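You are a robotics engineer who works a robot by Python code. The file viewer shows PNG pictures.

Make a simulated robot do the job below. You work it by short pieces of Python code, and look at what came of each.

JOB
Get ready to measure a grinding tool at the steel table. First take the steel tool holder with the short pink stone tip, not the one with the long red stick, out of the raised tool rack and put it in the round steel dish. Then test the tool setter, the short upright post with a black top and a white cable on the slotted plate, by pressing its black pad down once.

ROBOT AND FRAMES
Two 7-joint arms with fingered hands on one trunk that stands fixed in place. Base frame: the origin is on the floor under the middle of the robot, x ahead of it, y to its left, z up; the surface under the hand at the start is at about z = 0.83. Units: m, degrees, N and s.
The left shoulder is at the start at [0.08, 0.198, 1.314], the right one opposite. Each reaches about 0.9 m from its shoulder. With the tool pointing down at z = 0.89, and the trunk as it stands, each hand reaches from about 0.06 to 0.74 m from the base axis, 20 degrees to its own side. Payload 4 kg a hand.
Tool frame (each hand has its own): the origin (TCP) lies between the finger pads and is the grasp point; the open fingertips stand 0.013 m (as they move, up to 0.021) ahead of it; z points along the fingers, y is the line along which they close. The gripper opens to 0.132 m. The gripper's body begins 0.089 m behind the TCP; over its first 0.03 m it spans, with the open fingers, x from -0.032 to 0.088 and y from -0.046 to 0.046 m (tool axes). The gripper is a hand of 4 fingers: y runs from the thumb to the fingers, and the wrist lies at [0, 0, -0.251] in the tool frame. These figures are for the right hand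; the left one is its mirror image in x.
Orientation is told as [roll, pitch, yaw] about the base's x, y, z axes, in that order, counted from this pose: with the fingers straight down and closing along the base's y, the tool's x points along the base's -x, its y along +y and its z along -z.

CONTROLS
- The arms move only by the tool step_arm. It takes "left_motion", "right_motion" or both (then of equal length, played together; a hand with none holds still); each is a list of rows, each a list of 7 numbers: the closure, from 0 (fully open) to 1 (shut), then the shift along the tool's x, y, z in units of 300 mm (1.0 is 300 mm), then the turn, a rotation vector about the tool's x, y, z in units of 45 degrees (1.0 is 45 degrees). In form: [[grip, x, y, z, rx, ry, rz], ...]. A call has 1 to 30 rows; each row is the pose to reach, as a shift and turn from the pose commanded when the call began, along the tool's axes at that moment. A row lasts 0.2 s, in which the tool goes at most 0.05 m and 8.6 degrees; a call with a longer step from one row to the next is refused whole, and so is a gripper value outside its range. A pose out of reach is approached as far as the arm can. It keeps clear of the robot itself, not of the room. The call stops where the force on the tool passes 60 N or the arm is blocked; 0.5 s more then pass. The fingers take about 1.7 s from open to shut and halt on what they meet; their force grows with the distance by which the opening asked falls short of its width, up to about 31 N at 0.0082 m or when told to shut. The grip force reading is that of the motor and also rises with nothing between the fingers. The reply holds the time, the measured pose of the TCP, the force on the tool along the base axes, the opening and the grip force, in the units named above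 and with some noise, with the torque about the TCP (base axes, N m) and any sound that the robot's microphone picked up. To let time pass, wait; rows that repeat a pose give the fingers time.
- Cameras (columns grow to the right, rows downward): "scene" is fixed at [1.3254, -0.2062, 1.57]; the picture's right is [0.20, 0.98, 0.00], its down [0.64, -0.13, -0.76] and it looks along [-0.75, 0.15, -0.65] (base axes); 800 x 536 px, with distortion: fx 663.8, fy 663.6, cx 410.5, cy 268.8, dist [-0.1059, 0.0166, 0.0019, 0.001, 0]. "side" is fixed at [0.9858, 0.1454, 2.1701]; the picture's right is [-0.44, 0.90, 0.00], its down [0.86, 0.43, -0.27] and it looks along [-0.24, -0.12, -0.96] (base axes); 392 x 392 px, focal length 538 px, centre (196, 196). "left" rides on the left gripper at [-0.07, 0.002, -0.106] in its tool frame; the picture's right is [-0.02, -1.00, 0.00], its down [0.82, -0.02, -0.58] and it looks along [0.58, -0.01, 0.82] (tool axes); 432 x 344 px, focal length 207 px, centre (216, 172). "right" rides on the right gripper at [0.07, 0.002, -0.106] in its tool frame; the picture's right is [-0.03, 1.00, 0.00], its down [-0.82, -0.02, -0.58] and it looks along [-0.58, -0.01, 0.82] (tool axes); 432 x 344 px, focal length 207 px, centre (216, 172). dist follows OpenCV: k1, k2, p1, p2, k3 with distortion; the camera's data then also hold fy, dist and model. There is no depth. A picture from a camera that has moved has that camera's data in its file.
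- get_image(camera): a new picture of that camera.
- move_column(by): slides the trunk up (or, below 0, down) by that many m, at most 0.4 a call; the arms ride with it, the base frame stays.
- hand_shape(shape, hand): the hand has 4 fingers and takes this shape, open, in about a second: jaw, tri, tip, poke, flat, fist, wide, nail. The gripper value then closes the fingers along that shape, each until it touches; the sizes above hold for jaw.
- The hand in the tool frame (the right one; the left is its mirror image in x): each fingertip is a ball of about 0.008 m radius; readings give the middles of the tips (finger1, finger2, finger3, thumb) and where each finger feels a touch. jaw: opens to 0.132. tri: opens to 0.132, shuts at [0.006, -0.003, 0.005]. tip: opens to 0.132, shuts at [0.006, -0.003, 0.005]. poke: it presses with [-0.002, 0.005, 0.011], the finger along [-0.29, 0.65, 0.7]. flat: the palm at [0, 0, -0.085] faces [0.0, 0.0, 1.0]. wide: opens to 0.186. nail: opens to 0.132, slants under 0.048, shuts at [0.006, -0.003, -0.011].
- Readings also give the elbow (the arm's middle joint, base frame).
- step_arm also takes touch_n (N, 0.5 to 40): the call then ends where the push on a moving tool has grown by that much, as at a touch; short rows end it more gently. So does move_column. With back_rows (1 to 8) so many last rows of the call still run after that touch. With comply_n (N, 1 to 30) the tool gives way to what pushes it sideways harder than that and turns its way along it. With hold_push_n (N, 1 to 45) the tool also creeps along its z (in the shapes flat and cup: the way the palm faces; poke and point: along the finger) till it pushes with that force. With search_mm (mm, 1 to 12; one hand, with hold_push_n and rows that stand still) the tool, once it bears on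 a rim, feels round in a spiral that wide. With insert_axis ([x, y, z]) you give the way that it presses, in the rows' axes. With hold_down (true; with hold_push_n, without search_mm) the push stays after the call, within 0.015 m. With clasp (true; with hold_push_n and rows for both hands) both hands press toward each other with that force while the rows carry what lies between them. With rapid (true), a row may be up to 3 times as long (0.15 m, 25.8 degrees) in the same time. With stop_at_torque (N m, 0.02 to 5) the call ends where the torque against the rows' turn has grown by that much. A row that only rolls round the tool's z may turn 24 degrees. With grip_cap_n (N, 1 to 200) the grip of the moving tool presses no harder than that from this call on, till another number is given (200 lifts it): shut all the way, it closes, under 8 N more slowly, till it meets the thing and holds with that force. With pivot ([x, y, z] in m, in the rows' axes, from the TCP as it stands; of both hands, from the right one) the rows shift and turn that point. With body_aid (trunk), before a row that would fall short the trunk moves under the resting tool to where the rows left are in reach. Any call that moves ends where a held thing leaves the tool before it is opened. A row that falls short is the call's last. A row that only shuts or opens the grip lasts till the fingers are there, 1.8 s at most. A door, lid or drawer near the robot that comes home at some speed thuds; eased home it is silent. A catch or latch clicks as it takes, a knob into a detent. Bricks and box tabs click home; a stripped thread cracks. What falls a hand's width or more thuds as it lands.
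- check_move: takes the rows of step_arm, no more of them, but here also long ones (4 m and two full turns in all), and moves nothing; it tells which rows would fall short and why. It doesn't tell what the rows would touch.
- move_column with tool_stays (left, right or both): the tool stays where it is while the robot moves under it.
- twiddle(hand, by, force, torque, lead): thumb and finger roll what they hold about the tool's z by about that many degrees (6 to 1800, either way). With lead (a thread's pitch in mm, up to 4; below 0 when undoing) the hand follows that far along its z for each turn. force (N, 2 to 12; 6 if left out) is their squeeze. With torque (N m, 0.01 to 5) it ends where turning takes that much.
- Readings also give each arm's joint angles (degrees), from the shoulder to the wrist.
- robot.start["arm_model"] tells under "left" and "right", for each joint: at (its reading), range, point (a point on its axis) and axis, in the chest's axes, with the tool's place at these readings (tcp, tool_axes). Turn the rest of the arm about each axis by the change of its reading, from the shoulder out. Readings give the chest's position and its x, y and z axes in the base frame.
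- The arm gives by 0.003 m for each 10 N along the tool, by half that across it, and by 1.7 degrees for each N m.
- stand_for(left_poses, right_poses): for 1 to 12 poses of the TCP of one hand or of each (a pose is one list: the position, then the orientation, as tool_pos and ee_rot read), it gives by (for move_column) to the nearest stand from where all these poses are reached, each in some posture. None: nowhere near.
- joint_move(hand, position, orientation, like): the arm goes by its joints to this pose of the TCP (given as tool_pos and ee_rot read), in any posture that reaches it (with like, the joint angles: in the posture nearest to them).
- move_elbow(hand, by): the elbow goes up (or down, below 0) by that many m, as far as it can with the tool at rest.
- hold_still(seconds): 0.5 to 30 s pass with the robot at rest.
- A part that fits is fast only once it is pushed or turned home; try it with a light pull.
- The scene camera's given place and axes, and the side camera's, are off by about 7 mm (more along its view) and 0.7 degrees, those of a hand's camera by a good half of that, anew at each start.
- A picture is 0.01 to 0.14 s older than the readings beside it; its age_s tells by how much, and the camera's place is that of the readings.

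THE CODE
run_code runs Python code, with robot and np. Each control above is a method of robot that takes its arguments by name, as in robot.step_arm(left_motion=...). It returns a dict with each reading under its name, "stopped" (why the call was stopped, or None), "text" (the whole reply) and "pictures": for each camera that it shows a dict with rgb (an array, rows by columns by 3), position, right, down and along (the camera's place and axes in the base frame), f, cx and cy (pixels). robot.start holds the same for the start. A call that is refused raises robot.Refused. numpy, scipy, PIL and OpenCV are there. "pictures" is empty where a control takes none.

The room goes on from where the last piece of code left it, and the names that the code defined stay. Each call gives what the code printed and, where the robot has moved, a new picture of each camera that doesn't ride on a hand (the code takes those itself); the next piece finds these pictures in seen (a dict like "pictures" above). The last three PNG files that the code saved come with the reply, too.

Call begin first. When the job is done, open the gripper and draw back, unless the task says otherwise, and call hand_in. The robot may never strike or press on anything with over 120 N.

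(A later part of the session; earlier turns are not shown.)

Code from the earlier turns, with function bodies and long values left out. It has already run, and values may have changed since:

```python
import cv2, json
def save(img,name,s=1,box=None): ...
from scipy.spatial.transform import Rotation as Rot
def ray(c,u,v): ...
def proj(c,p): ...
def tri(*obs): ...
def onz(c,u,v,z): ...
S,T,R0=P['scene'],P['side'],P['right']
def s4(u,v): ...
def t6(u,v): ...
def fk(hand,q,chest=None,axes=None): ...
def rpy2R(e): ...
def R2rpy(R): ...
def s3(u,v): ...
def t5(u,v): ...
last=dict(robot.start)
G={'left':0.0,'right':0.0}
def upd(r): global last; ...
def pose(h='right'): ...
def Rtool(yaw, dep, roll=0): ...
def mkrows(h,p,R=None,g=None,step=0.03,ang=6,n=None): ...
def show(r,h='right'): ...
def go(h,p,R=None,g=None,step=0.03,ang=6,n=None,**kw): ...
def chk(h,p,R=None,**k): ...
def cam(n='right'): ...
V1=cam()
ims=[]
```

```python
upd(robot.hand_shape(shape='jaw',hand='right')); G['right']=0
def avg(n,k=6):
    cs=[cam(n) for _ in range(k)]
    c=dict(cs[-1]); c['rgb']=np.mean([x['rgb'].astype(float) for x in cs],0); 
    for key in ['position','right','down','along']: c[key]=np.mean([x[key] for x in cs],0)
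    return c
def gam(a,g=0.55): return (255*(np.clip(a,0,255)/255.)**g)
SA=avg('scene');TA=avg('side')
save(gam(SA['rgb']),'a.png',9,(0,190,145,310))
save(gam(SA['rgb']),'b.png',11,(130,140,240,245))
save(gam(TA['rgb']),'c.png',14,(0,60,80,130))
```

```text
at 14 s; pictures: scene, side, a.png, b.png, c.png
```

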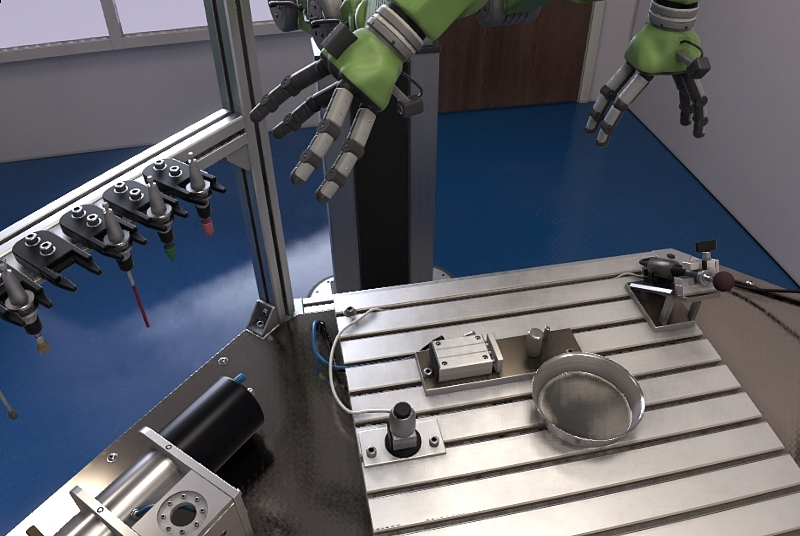

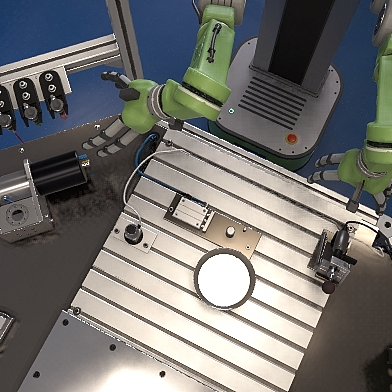

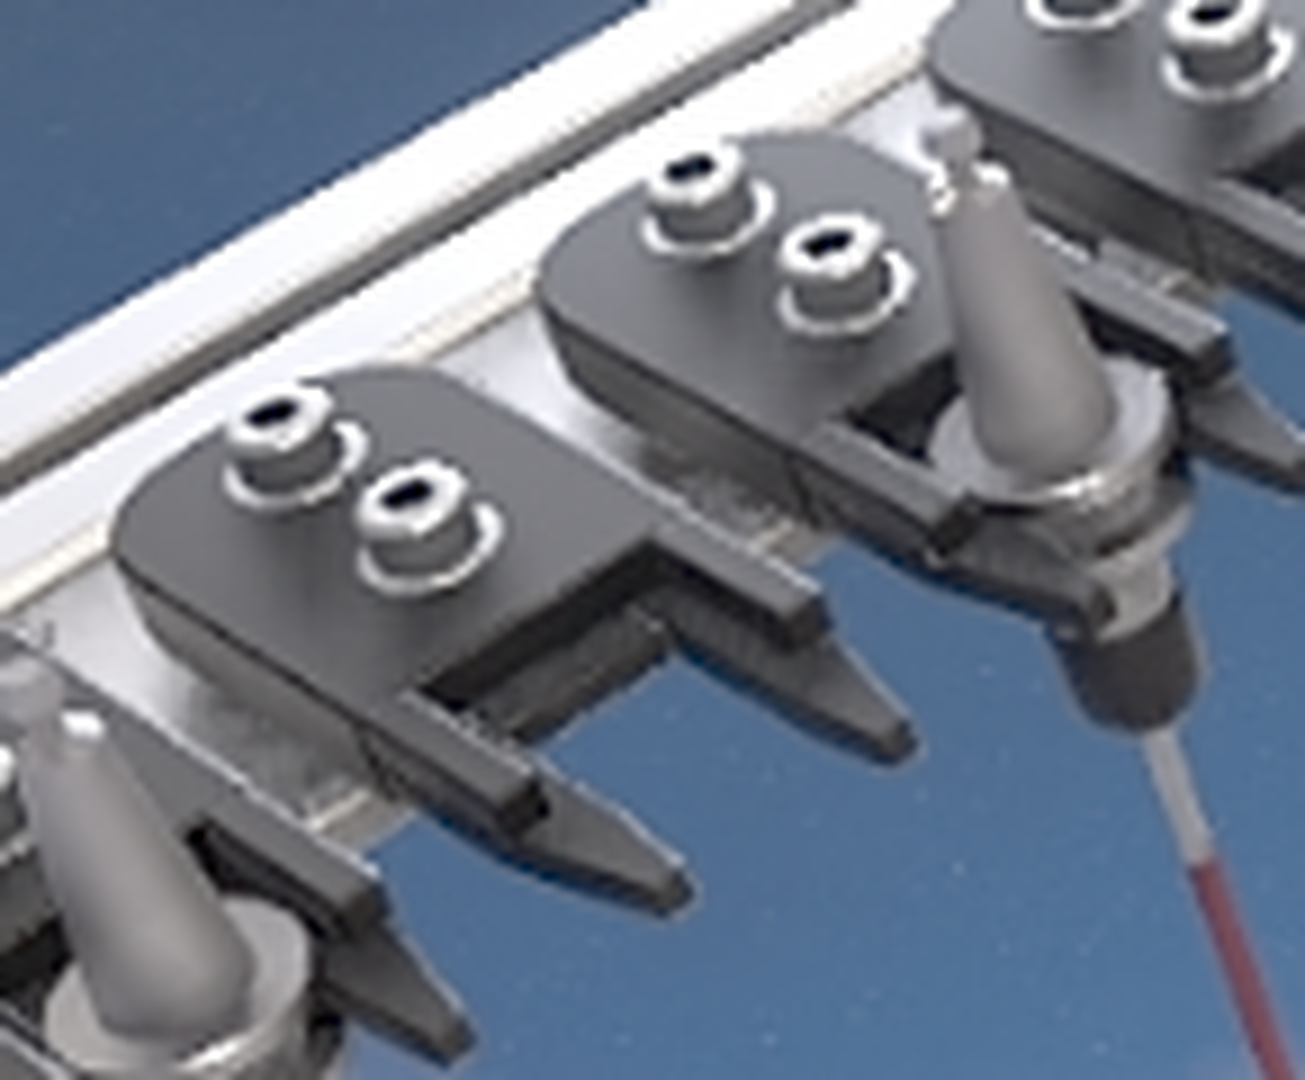

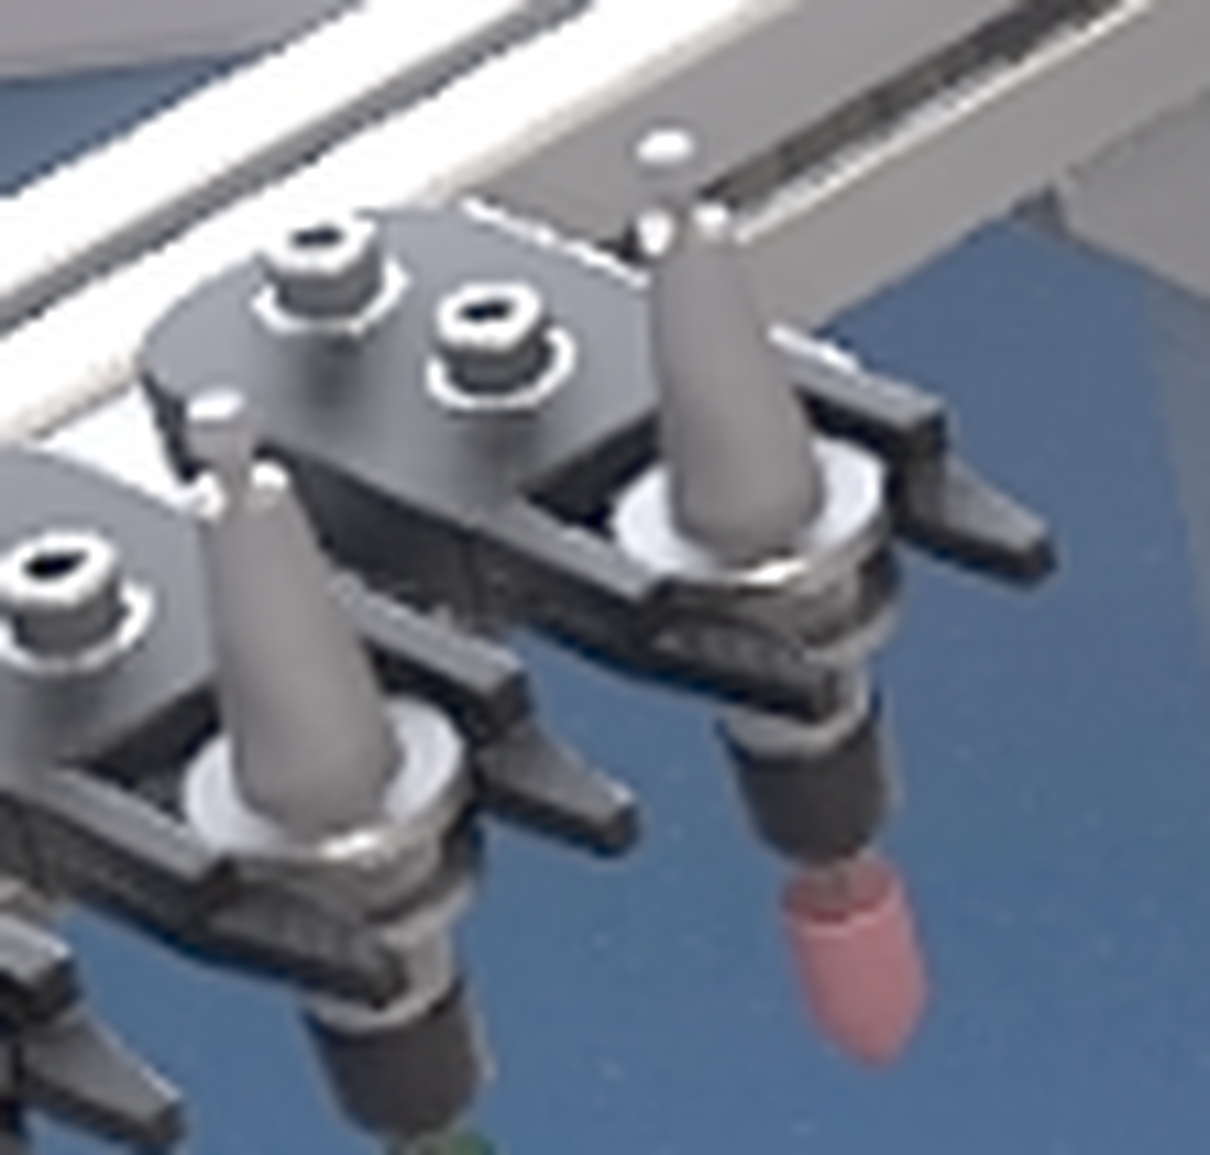

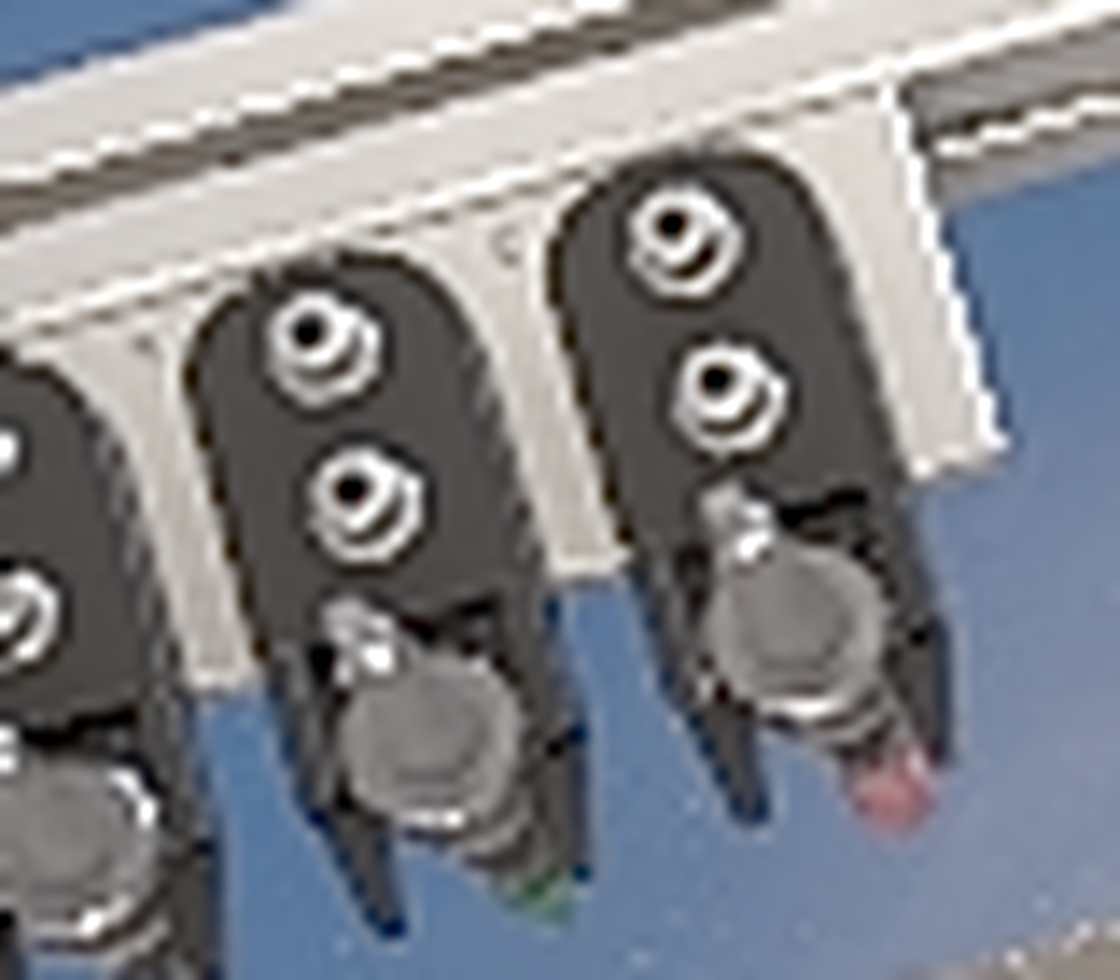

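```python
go('right',(0.70,-0.235,1.175),Rtool(-88,35),g=0.35)
V2=avg('right',4)
save(gam(np.rot90(V2['rgb'],2),0.7),'a.png',3)
go('right',(0.655,-0.235,1.175),Rtool(-55,35),g=0.35)
V3=avg('right',4)
save(gam(np.rot90(V3['rgb'],2),0.7),'b.png',3)
```

```text
stopped None | t 15.6 pos [0.7008, -0.2349, 1.1745] rot [0.6, -55.4, -88.3] F [0.0, -0.2, 0.3] T [-0.02, 0.01, 0.02] w 0.0803 gf 0.1 q [-15.5, 66.9, 12.7, 26.2, 67.2, 140.9, 119.8]
["right joints allow a turn about the tool's z of: [50.0, -300.0]"]
stopped None | t 17.3 pos [0.6547, -0.238, 1.1754] rot [0.1, -54.9, -55.1] F [0.4, -0.4, -0.1] T [0.05, 0.04, -0.01] w 0.0827 gf 0.0 q [-15.8, 19.9, 45.0, 69.1, 82.7, 127.2, 89.0]
["right joints allow a turn about the tool's z of: [90.0, -280.0]"]
at 17 s; pictures: scene, side, a.png, b.png
```

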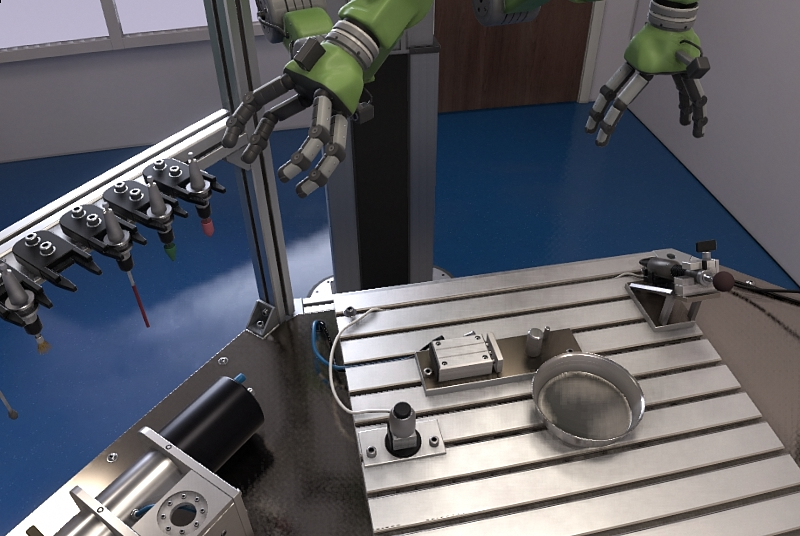

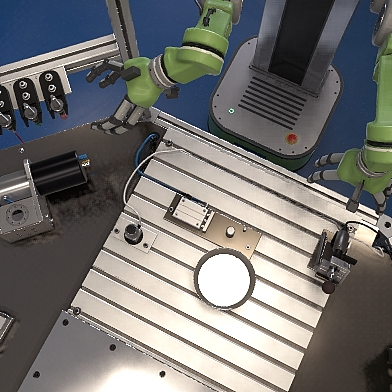

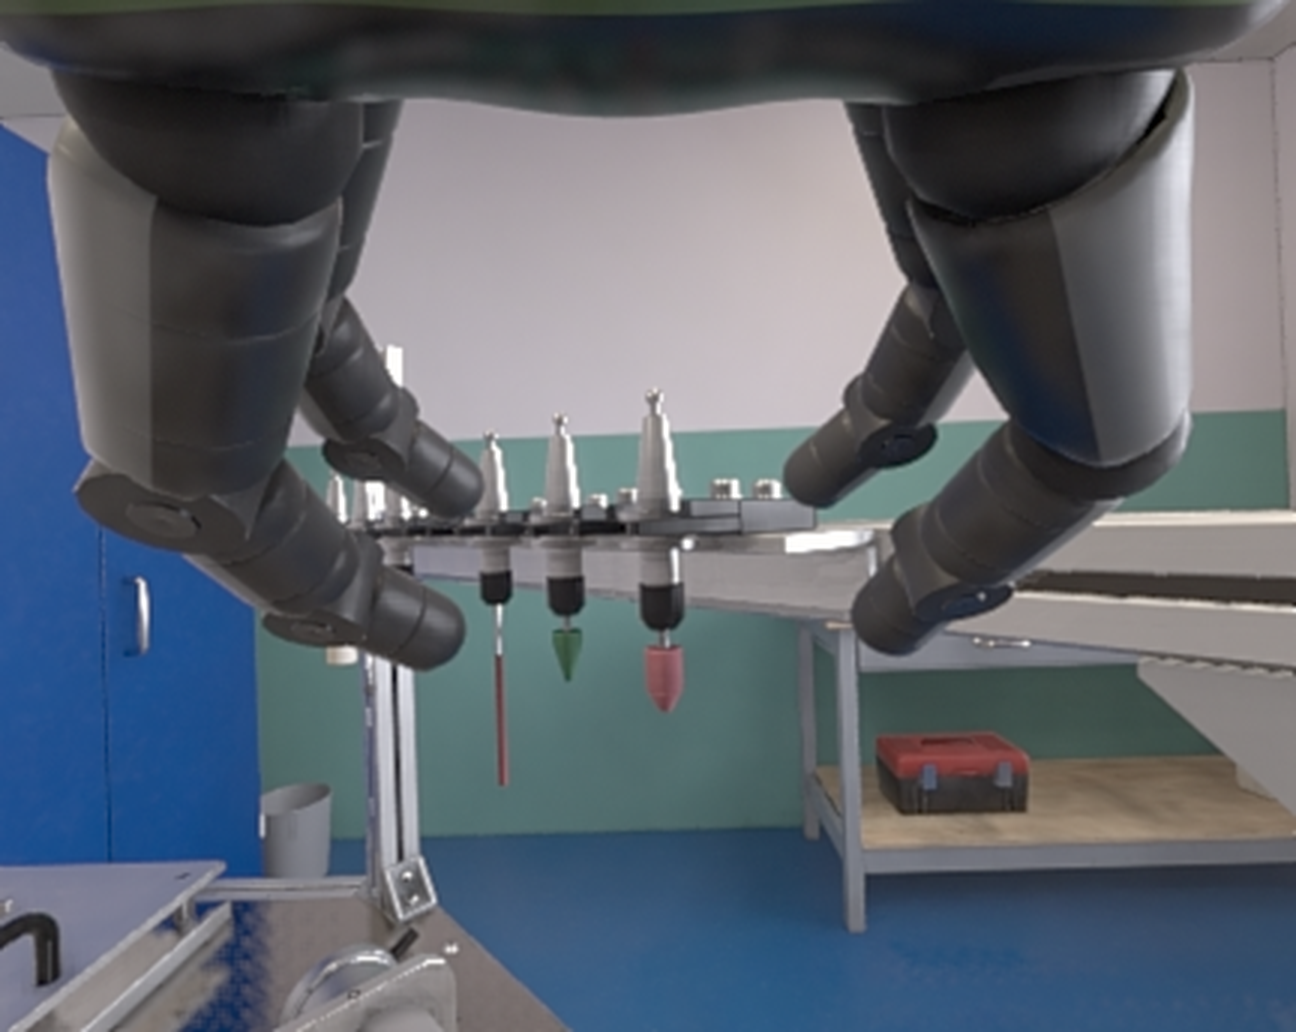

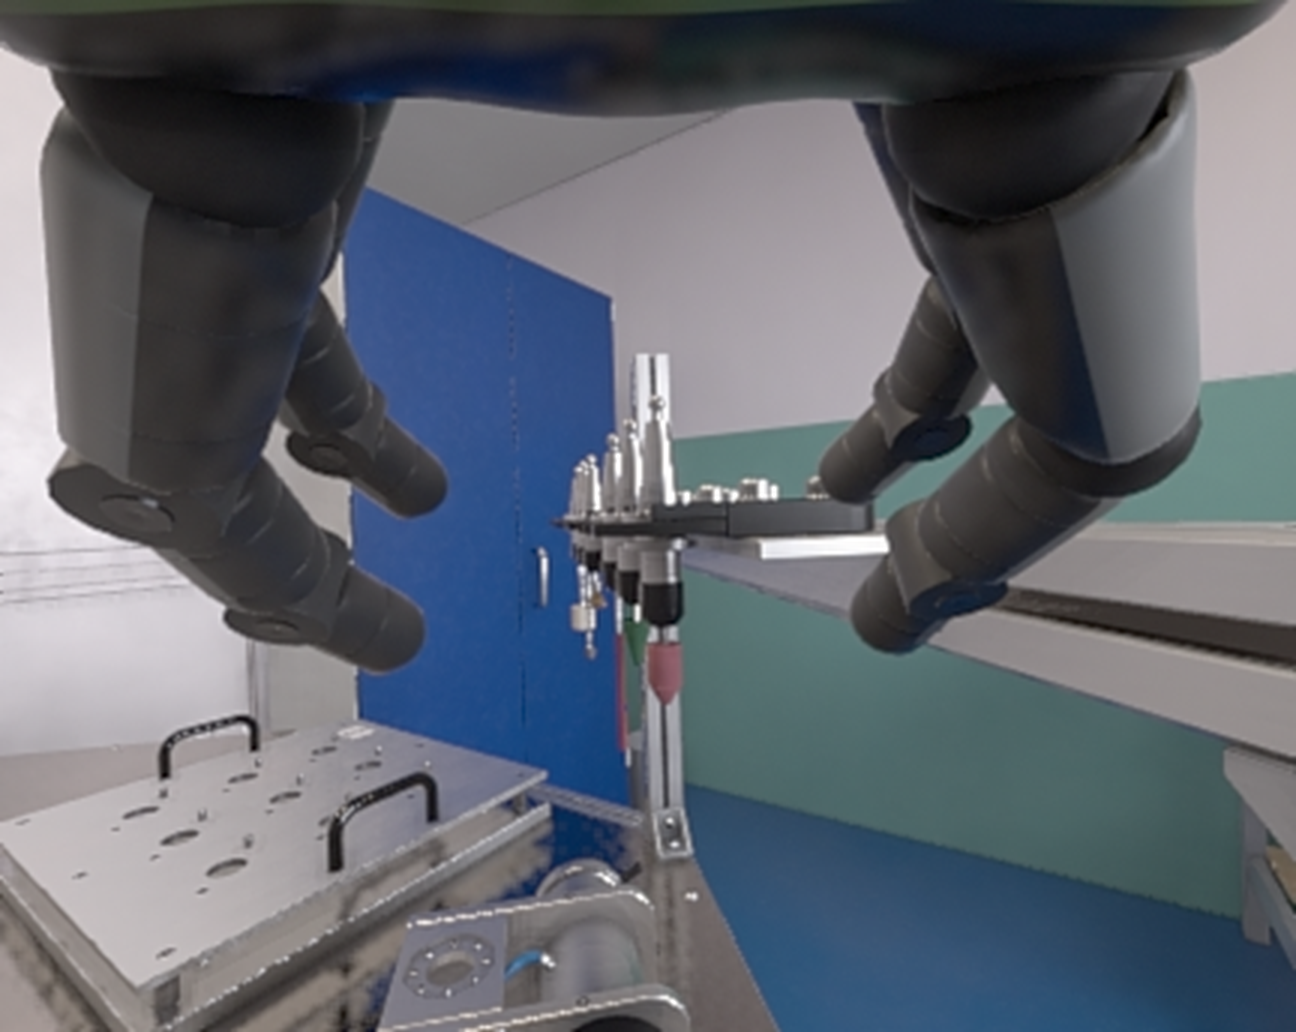

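```python
def rr(c,X,Y,s=3): return (c,432-X/s,344-Y/s)
def v1(X,Y): return (V1,290-X/8,210-Y/8)
print('knob',tri(v1(622,118),rr(V2,654,388),rr(V3,657,396)))
print('tip',tri(v1(637,865),rr(V2,667,713),rr(V3,666,705)))
print('gknob',tri(v1(451,125),rr(V2,560,413),rr(V3,629,420)))
print('gtip',tri(v1(467,748),rr(V2,568,683),rr(V3,637,668)))
print('bolt2',tri(v1(823,315),rr(V2,725,479),rr(V3,755,479)))
print('bolt1',tri(v1(945,301),rr(V2,767,480),rr(V3,822,478)))
print('platecorner',tri(v1(912,487),rr(V2,786,536),rr(V3,761,541)))
save(gam(np.rot90(V2['rgb'],2),0.7),'a.png',9,(160,120,300,245))
save(gam(np.rot90(V3['rgb'],2),0.7),'b.png',9,(160,120,300,245))
print(last['right_fingertips'])
```

```text
knob (array([ 0.6991, -0.3108,  1.2214]), array([0.0005, 0.0009, 0.0006]))
tip (array([ 0.6981, -0.3099,  1.1157]), array([0.0003, 0.0009, 0.0007]))
gknob (array([ 0.7359, -0.3454,  1.2211]), array([0.0011, 0.0016, 0.0008]))
gtip (array([ 0.7357, -0.3464,  1.1166]), array([0.0006, 0.0008, 0.0002]))
bolt2 (array([ 0.6743, -0.3344,  1.1923]), array([0.0002, 0.0008, 0.0007]))
bolt1 (array([ 0.6565, -0.3523,  1.1927]), array([0.0005, 0.0008, 0.0005]))
platecorner (array([ 0.6592, -0.3044,  1.1721]), array([0.0006, 0.001 , 0.0004]))
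[[0.0174, 0.0505, 0.0059], [-0.0184, 0.051, 0.0055], [-0.0185, -0.0512, 0.005], [0.0176, -0.0511, 0.0042]]
at 17 s; pictures: a.png, b.png
```

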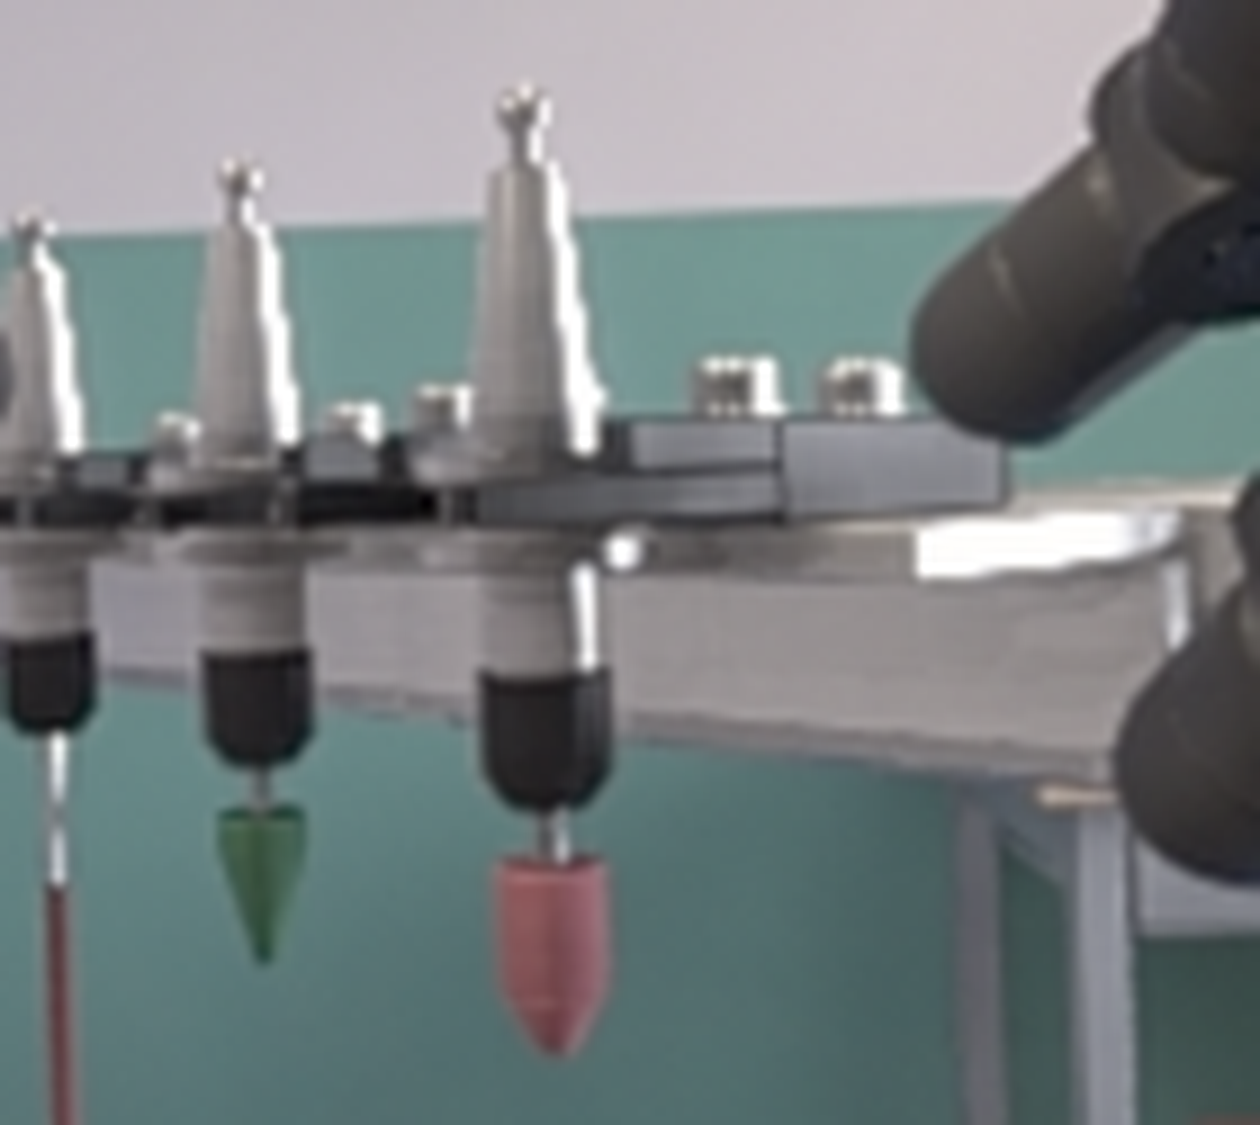

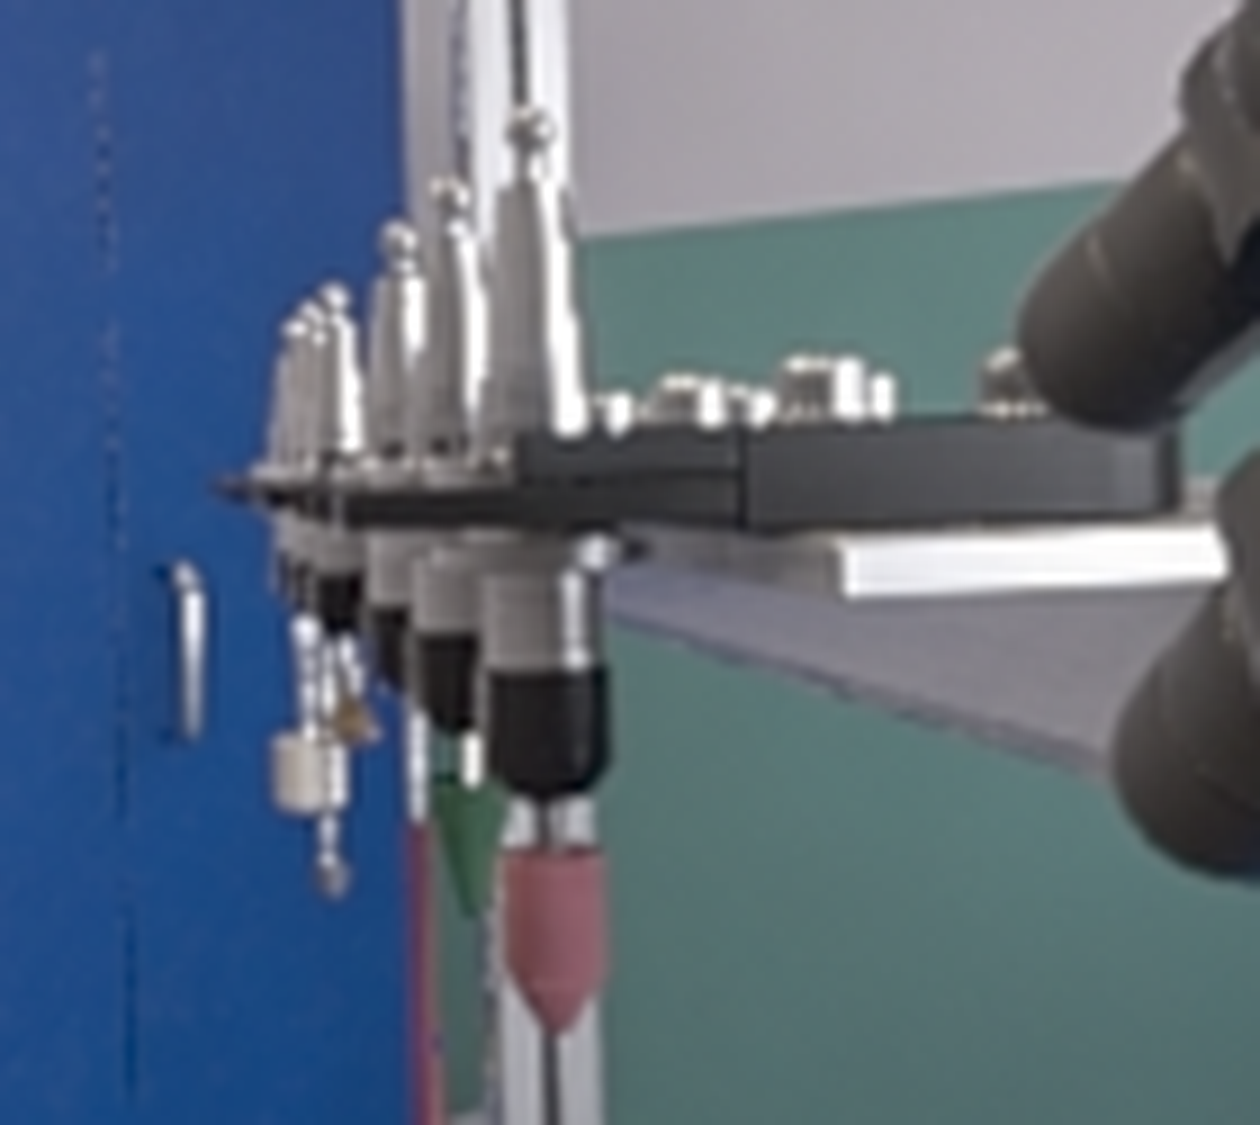

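```python
go('right',(0.60,-0.08,1.12),Rtool(-20,75),g=0.7)
print(last['right_elbow'])
chk('right',(0.42,-0.12,1.02),Rtool(0,85))
chk('right',(0.33,-0.19,0.97),Rtool(0,85))
print(robot.stand_for(left_poses=[[0.70,-0.315,1.215,*R2rpy(Rtool(-56,30,180))],[0.735,-0.28,1.215,*R2rpy(Rtool(-56,30,180))]])['text'])
for dip in [66,69,72]:
    print(dip,robot.stand_for(left_poses=[[0.785,0.14,0.855,*R2rpy(Rtool(-5,dip,0))]])['text'])
```

```text
stopped None | t 19.8 pos [0.6002, -0.0781, 1.1208] rot [0.1, -14.8, -20.3] F [0.4, 1.1, 0.0] T [0.02, 0.01, 0.03] w 0.0389 gf 0.2 q [-17.2, 17.2, 65.8, 47.4, 96.6, 162.9, 48.4]
["right joints allow a turn about the tool's z of: [120.0, -240.0]"]
[0.2907, -0.1319, 1.1937]
every row is in reach
right fingertips at the last pose, as now bent (base frame): [[0.403, -0.093, 1.012], [0.438, -0.093, 1.015], [0.439, -0.149, 1.015], [0.403, -0.149, 1.012]]
every row is in reach
right fingertips at the last pose, as now bent (base frame): [[0.313, -0.163, 0.962], [0.349, -0.163, 0.965], [0.349, -0.219, 0.965], [0.313, -0.219, 0.962]]
by: None
66 by: -0.2
69 by: None
72 by: None
at 20 s; pictures: scene, side
```

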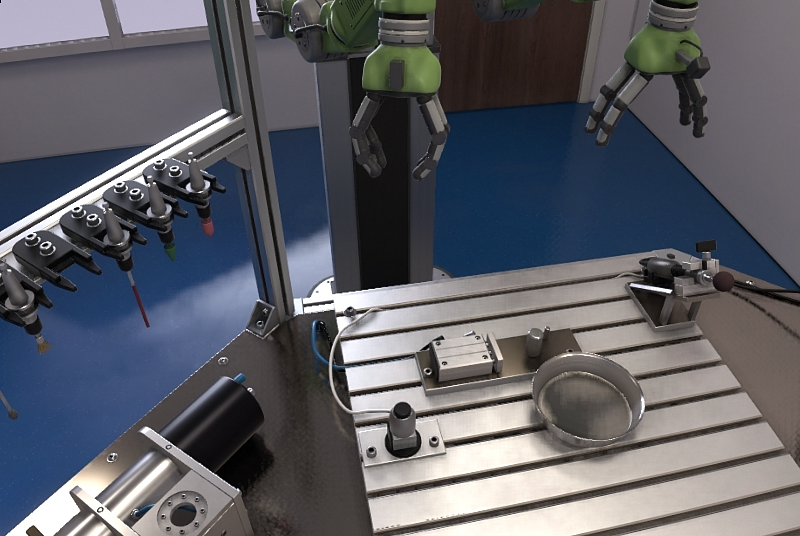

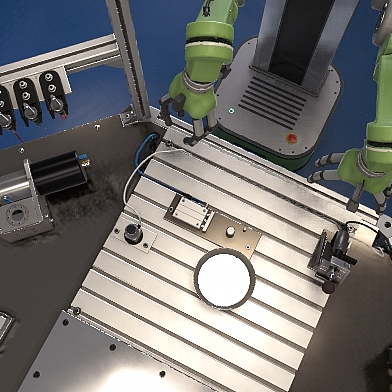

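```python
go('right',(0.70,-0.06,1.05),Rtool(0,75),g=0.0)
robot.hold_still(seconds=1)
W1=avg('right',3); save(W1,'a.png',3)
go('right',(0.70,0.06,1.05),Rtool(15,70),g=0.0)
W2=avg('right',3); save(W2,'b.png',3)
```

```text
stopped None | t 21.3 pos [0.6999, -0.0594, 1.0497] rot [-0.1, -15.4, -0.1] F [-0.2, -0.1, 0.6] T [0.01, 0.0, -0.01] w 0.1305 gf 0.0 q [-14.0, 40.3, 28.6, 48.9, 129.8, 129.0, 56.3]
["right joints allow a turn about the tool's z of: [120.0, -240.0]"]
stopped None | t 24.3 pos [0.6993, 0.06, 1.0488] rot [0.3, -19.8, 15.2] F [0.6, 0.3, 0.0] T [0.03, -0.01, 0.0] w 0.1307 gf 0.2 q [-23.5, 46.2, 21.6, 47.2, 138.1, 117.1, 58.3]
["right joints allow a turn about the tool's z of: [110.0, -240.0]"]
at 24 s; pictures: scene, side, a.png, b.png
```

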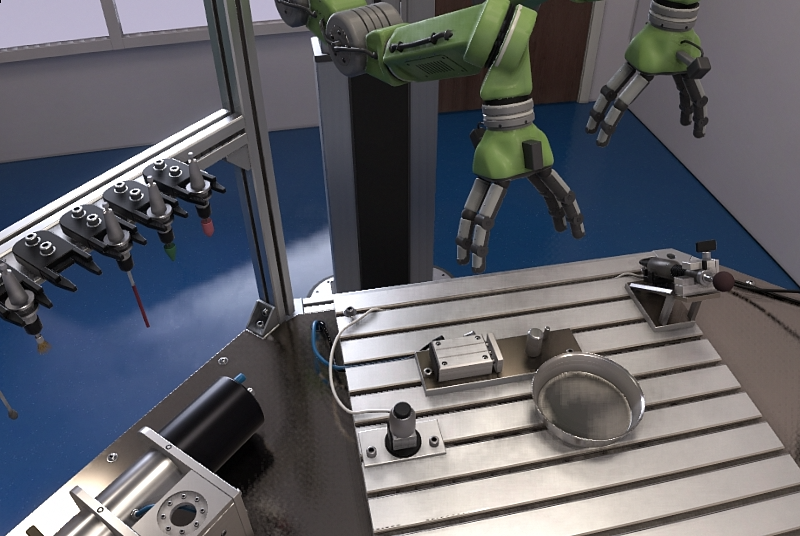

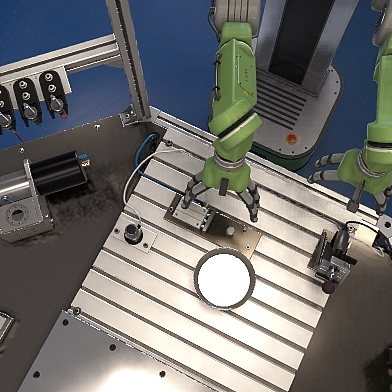

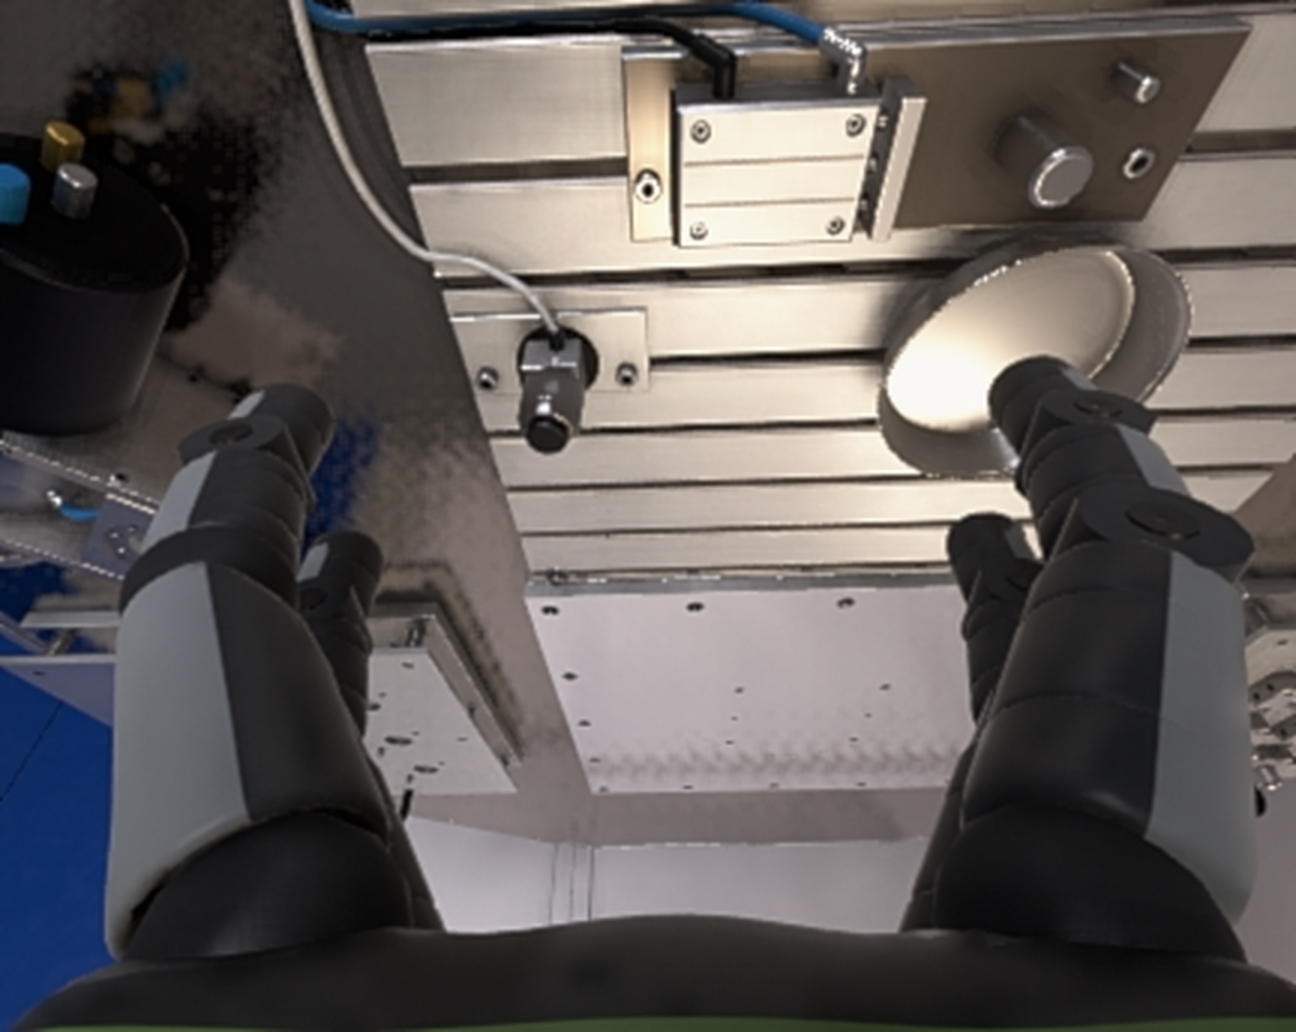

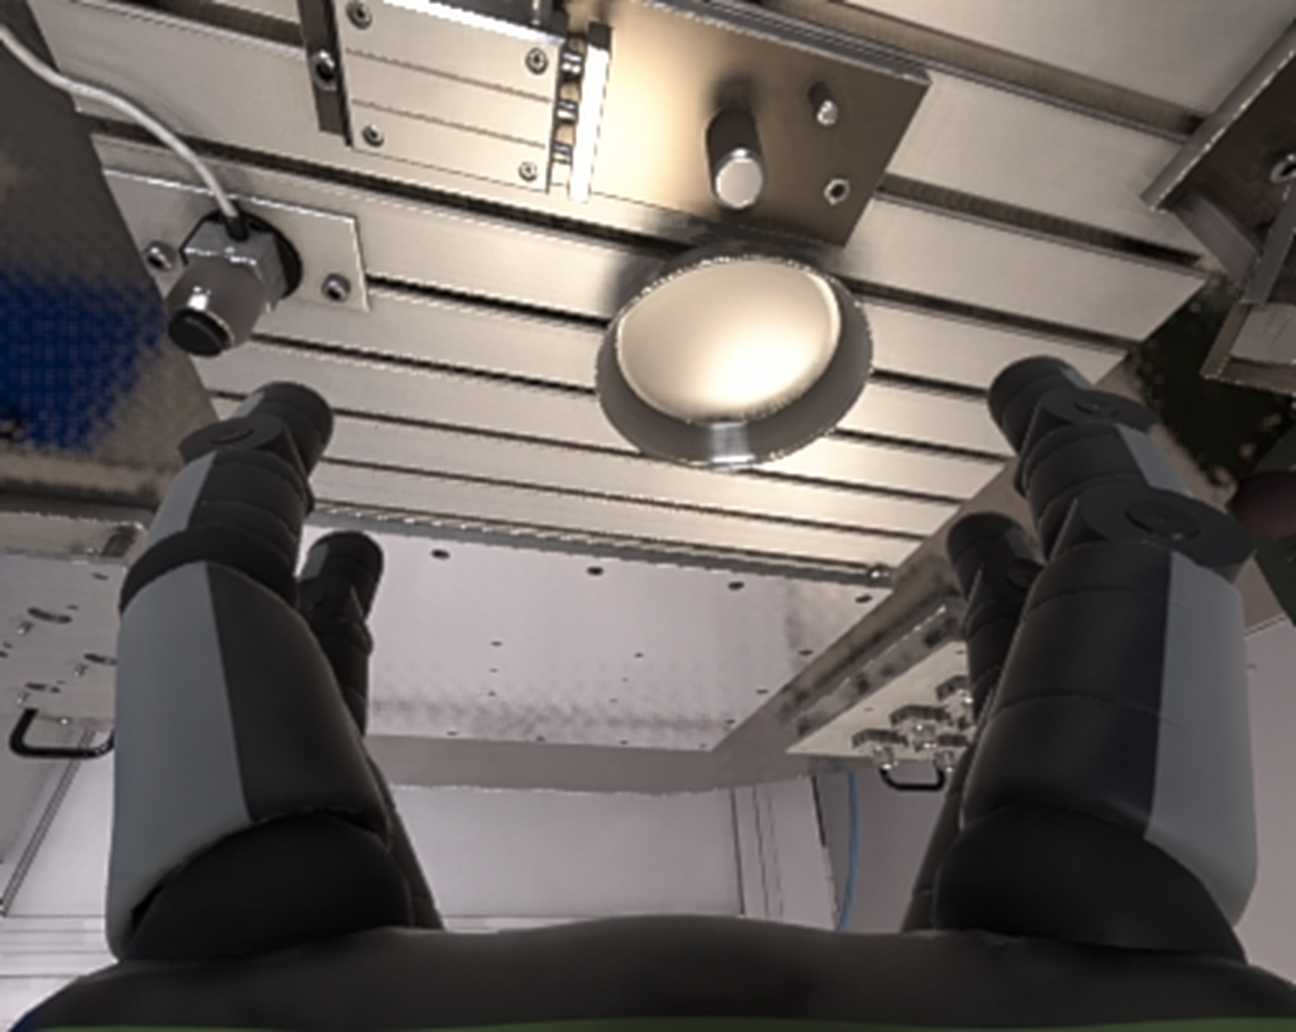

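```python
from scipy.optimize import least_squares
def o3(c,X,Y): return (c,X/3,Y/3)
print('setter',tri(o3(W1,546,436),o3(W2,192,336),(R0,367/2,353/2)))
print('pin',tri(o3(W1,1061,177),o3(W2,738,180),(R0,618/2,224/2)))
print('plate corner',tri(o3(W1,649,391),o3(W2,368,311),(R0,425/2,335/2)))
print('slot end',tri(o3(W1,367,46),(R0,290/2,170/2)))
rim=[o3(W2,*p) for p in [(597,385),(640,452),(730,470),(820,437),(873,350),(840,280),(750,254),(650,285),(608,335)]]+[o3(W1,*p) for p in [(879,410),(925,473),(1000,477),(1192,312),(1160,256),(1080,246),(970,285),(905,345)]]
def res(x): return [np.linalg.norm(onz(c,u,v,x[2])[:2]-x[:2])-x[3] for c,u,v in rim]
s=least_squares(res,[0.82,0.14,0.87,0.075]);print(s.x,np.abs(s.fun).max())
go('right',(0.55,-0.06,1.07),Rtool(0,78),g=0.7)
go('right',(0.42,-0.12,1.02),Rtool(0,85))
go('right',(0.33,-0.19,0.97),Rtool(0,85))
print(last['right_elbow'])
```

```text
setter (array([ 0.8192, -0.1125,  0.9044]), array([0.0008, 0.0004, 0.0007]))
pin (array([0.7115, 0.1007, 0.8809]), array([0.0006, 0.0002, 0.0005]))
plate corner (array([ 0.85 , -0.061,  0.832]), array([0.0013, 0.0004, 0.0009]))
slot end (array([ 0.6799, -0.1788,  0.8081]), array([0.0001, 0.0001]))
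[0.821  0.1397 0.8691 0.0757] 0.001732210175827975
stopped None | t 26.4 pos [0.551, -0.0613, 1.0712] rot [-0.2, -11.9, -0.1] F [0.3, 0.1, 0.3] T [-0.03, 0.01, -0.01] w 0.0365 gf 0.2 q [-18.3, 2.5, 69.9, 56.9, 102.2, 162.9, 32.8]
["right joints allow a turn about the tool's z of: [140.0, -220.0]"]
stopped None | t 28.9 pos [0.4186, -0.1209, 1.02] rot [-0.1, -5.0, 0.3] F [0.8, -0.8, 0.0] T [-0.01, 0.02, 0.01] w 0.039 gf 0.0 q [-13.8, -39.6, 91.6, 71.3, 103.4, 165.0, 27.7]
["right joints allow a turn about the tool's z of: [140.0, -200.0]"]
stopped None | t 30.3 pos [0.3266, -0.1874, 0.9695] rot [0.2, -5.2, 0.2] F [0.9, 1.0, 0.5] T [0.02, -0.01, 0.03] w 0.039 gf 0.0 q [-2.3, -55.9, 72.6, 104.3, 113.0, 156.0, 25.1]
["right joints allow a turn about the tool's z of: [150.0, -210.0]"]
[0.0234, -0.1964, 1.0925]
at 30 s; pictures: scene, side
```

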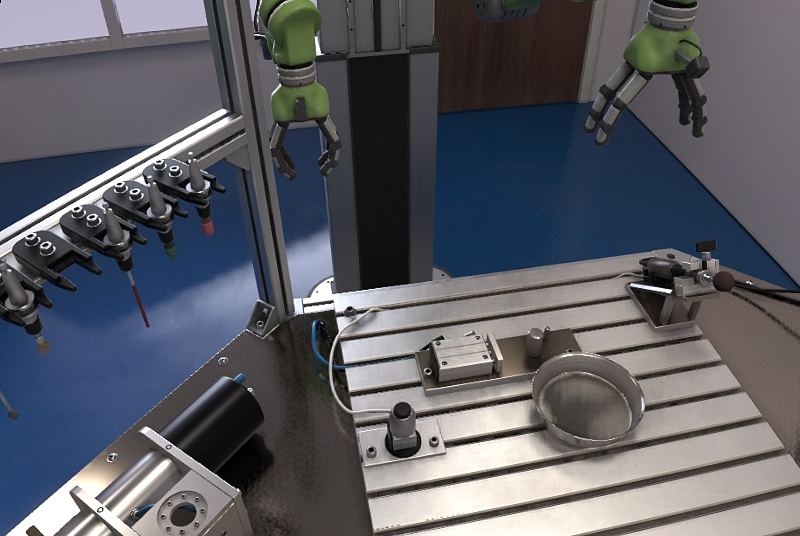

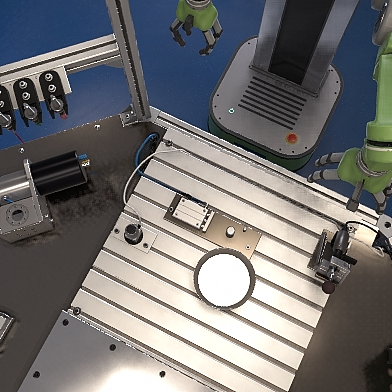

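```python
def pathrows(h,wps,g=None,step=0.035,ang=7.5):
    p0,R0_=pose(h); g=G[h] if g is None else g
    rows=[];pa,Ra=p0,R0_
    for pb,Rb in wps:
        pb=np.array(pb,float); rv=Rot.from_matrix(Ra.T@Rb).as_rotvec()
        n=int(max(1,np.ceil(np.linalg.norm(pb-pa)/step),np.ceil(np.degrees(np.linalg.norm(rv))/ang)))
        for k in range(1,n+1):
            p=pa+(pb-pa)*k/n; R=Ra@Rot.from_rotvec(rv*k/n).as_matrix()
            rows.append([float(x) for x in [g,*(R0_.T@(p-p0)/0.3),*(Rot.from_matrix(R0_.T@R).as_rotvec(degrees=True)/45)]])
        pa,Ra=pb,Rb
    return rows
for yaw in [-45,-50,-56,-62]:
    print(yaw,[robot.stand_for(left_poses=[[*p,*R2rpy(Rtool(yaw,30,180))]])['text'] for p in [(0.70,-0.315,1.215),(0.735,-0.28,1.215)]])
r=upd(robot.hold_still(seconds=0.5)); print(r['text'])
```

```text
-45 ['by: 0.0', 'by: 0.0']
-50 ['by: 0.0', 'by: 0.0']
-56 ['by: 0.0', 'by: 0.0']
-62 ['by: 0.0', 'by: None']
time_s: 30.8
left_tool_pos: [0.5699, 0.2803, 1.1231]
left_ee_rot: [0.1, 0.1, 0.0]
left_wrist_force: [-0.2, -0.3, 0.7]
left_mean force: [0.14, 0.23, -0.3]
left_torque: [-0.01, 0.03, -0.04]
left_gripper_width: 0.132
left_grip_force: 0.0
left_shape: jaw
left_fingertips: [[-0.0191, 0.0738, 0.0055], [0.0181, 0.0739, 0.0043], [0.0172, -0.0739, 0.0043], [-0.0184, -0.0741, 0.0046]]
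left_joint angles: [9.6, 20.8, 88.2, 7.8, 69.5, -158.8, 149.9]
left_elbow: [0.283, 0.2295, 1.2688]
right_tool_pos: [0.3265, -0.1873, 0.9692]
right_ee_rot: [0.1, -5.0, -0.3]
right_wrist_force: [-0.4, 0.1, -0.6]
right_mean force: [-0.18, -0.11, -0.27]
right_torque: [0.01, 0.02, -0.02]
right_gripper_width: 0.039
right_grip_force: 0.0
right_shape: jaw
right_fingertips: [[0.0176, 0.0268, 0.0055], [-0.0179, 0.0272, 0.0056], [-0.0174, -0.0265, 0.0044], [0.0185, -0.0283, 0.0067]]
right_joint angles: [-2.4, -55.9, 72.6, 104.4, 112.8, 156.1, 25.5]
right_elbow: [0.0234, -0.1964, 1.0925]
trunk travel left (down, up): [-0.748, 0.092]
chest position: [0.0016, 0.0005, 1.3387]
chest axes: [[1.0, 0.0, -0.0016], [0.0, 1.0, -0.0002], [0.0016, 0.0002, 1.0]]
at 31 s; pictures: scene, side
```

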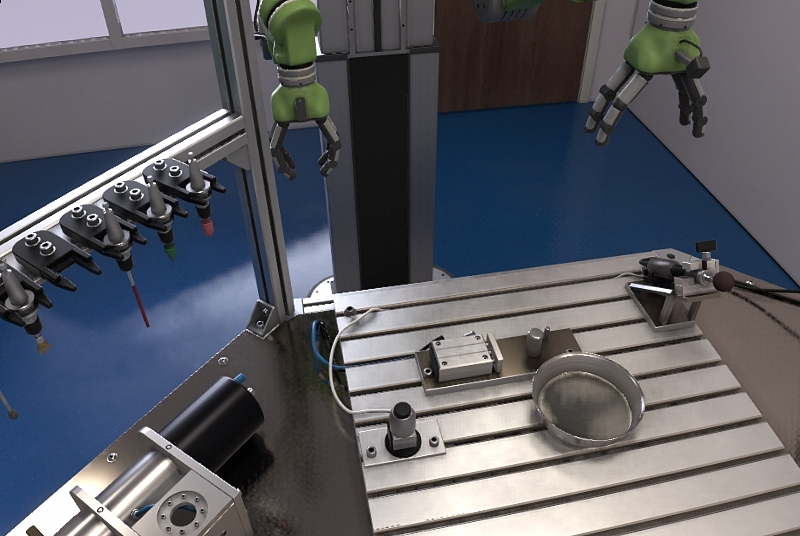

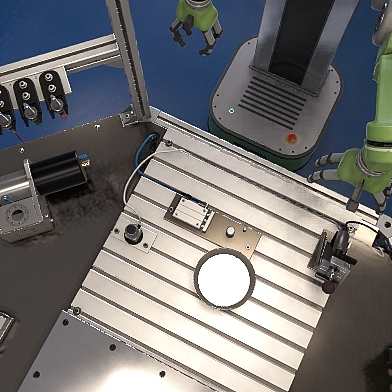

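```python
chk('left',(0.70,0.12,1.15),Rtool(-20,55,0))
go('left',(0.70,0.12,1.15),Rtool(-20,55,0))
```

```text
every row is in reach
left fingertips at the last pose, as now bent (base frame): [[0.741, 0.183, 1.157], [0.714, 0.193, 1.136], [0.663, 0.054, 1.136], [0.691, 0.044, 1.157]]
stopped None | t 32.8 pos [0.7028, 0.1182, 1.1511] rot [0.1, -34.9, -20.3] F [-0.3, -0.1, 0.4] T [0.01, 0.01, -0.05] w 0.132 gf 0.1 q [-3.6, 18.5, 65.1, 45.0, 48.1, -116.1, 115.7]
["left joints allow a turn about the tool's z of: [300.0, -60.0]"]
at 33 s; pictures: scene, side
```

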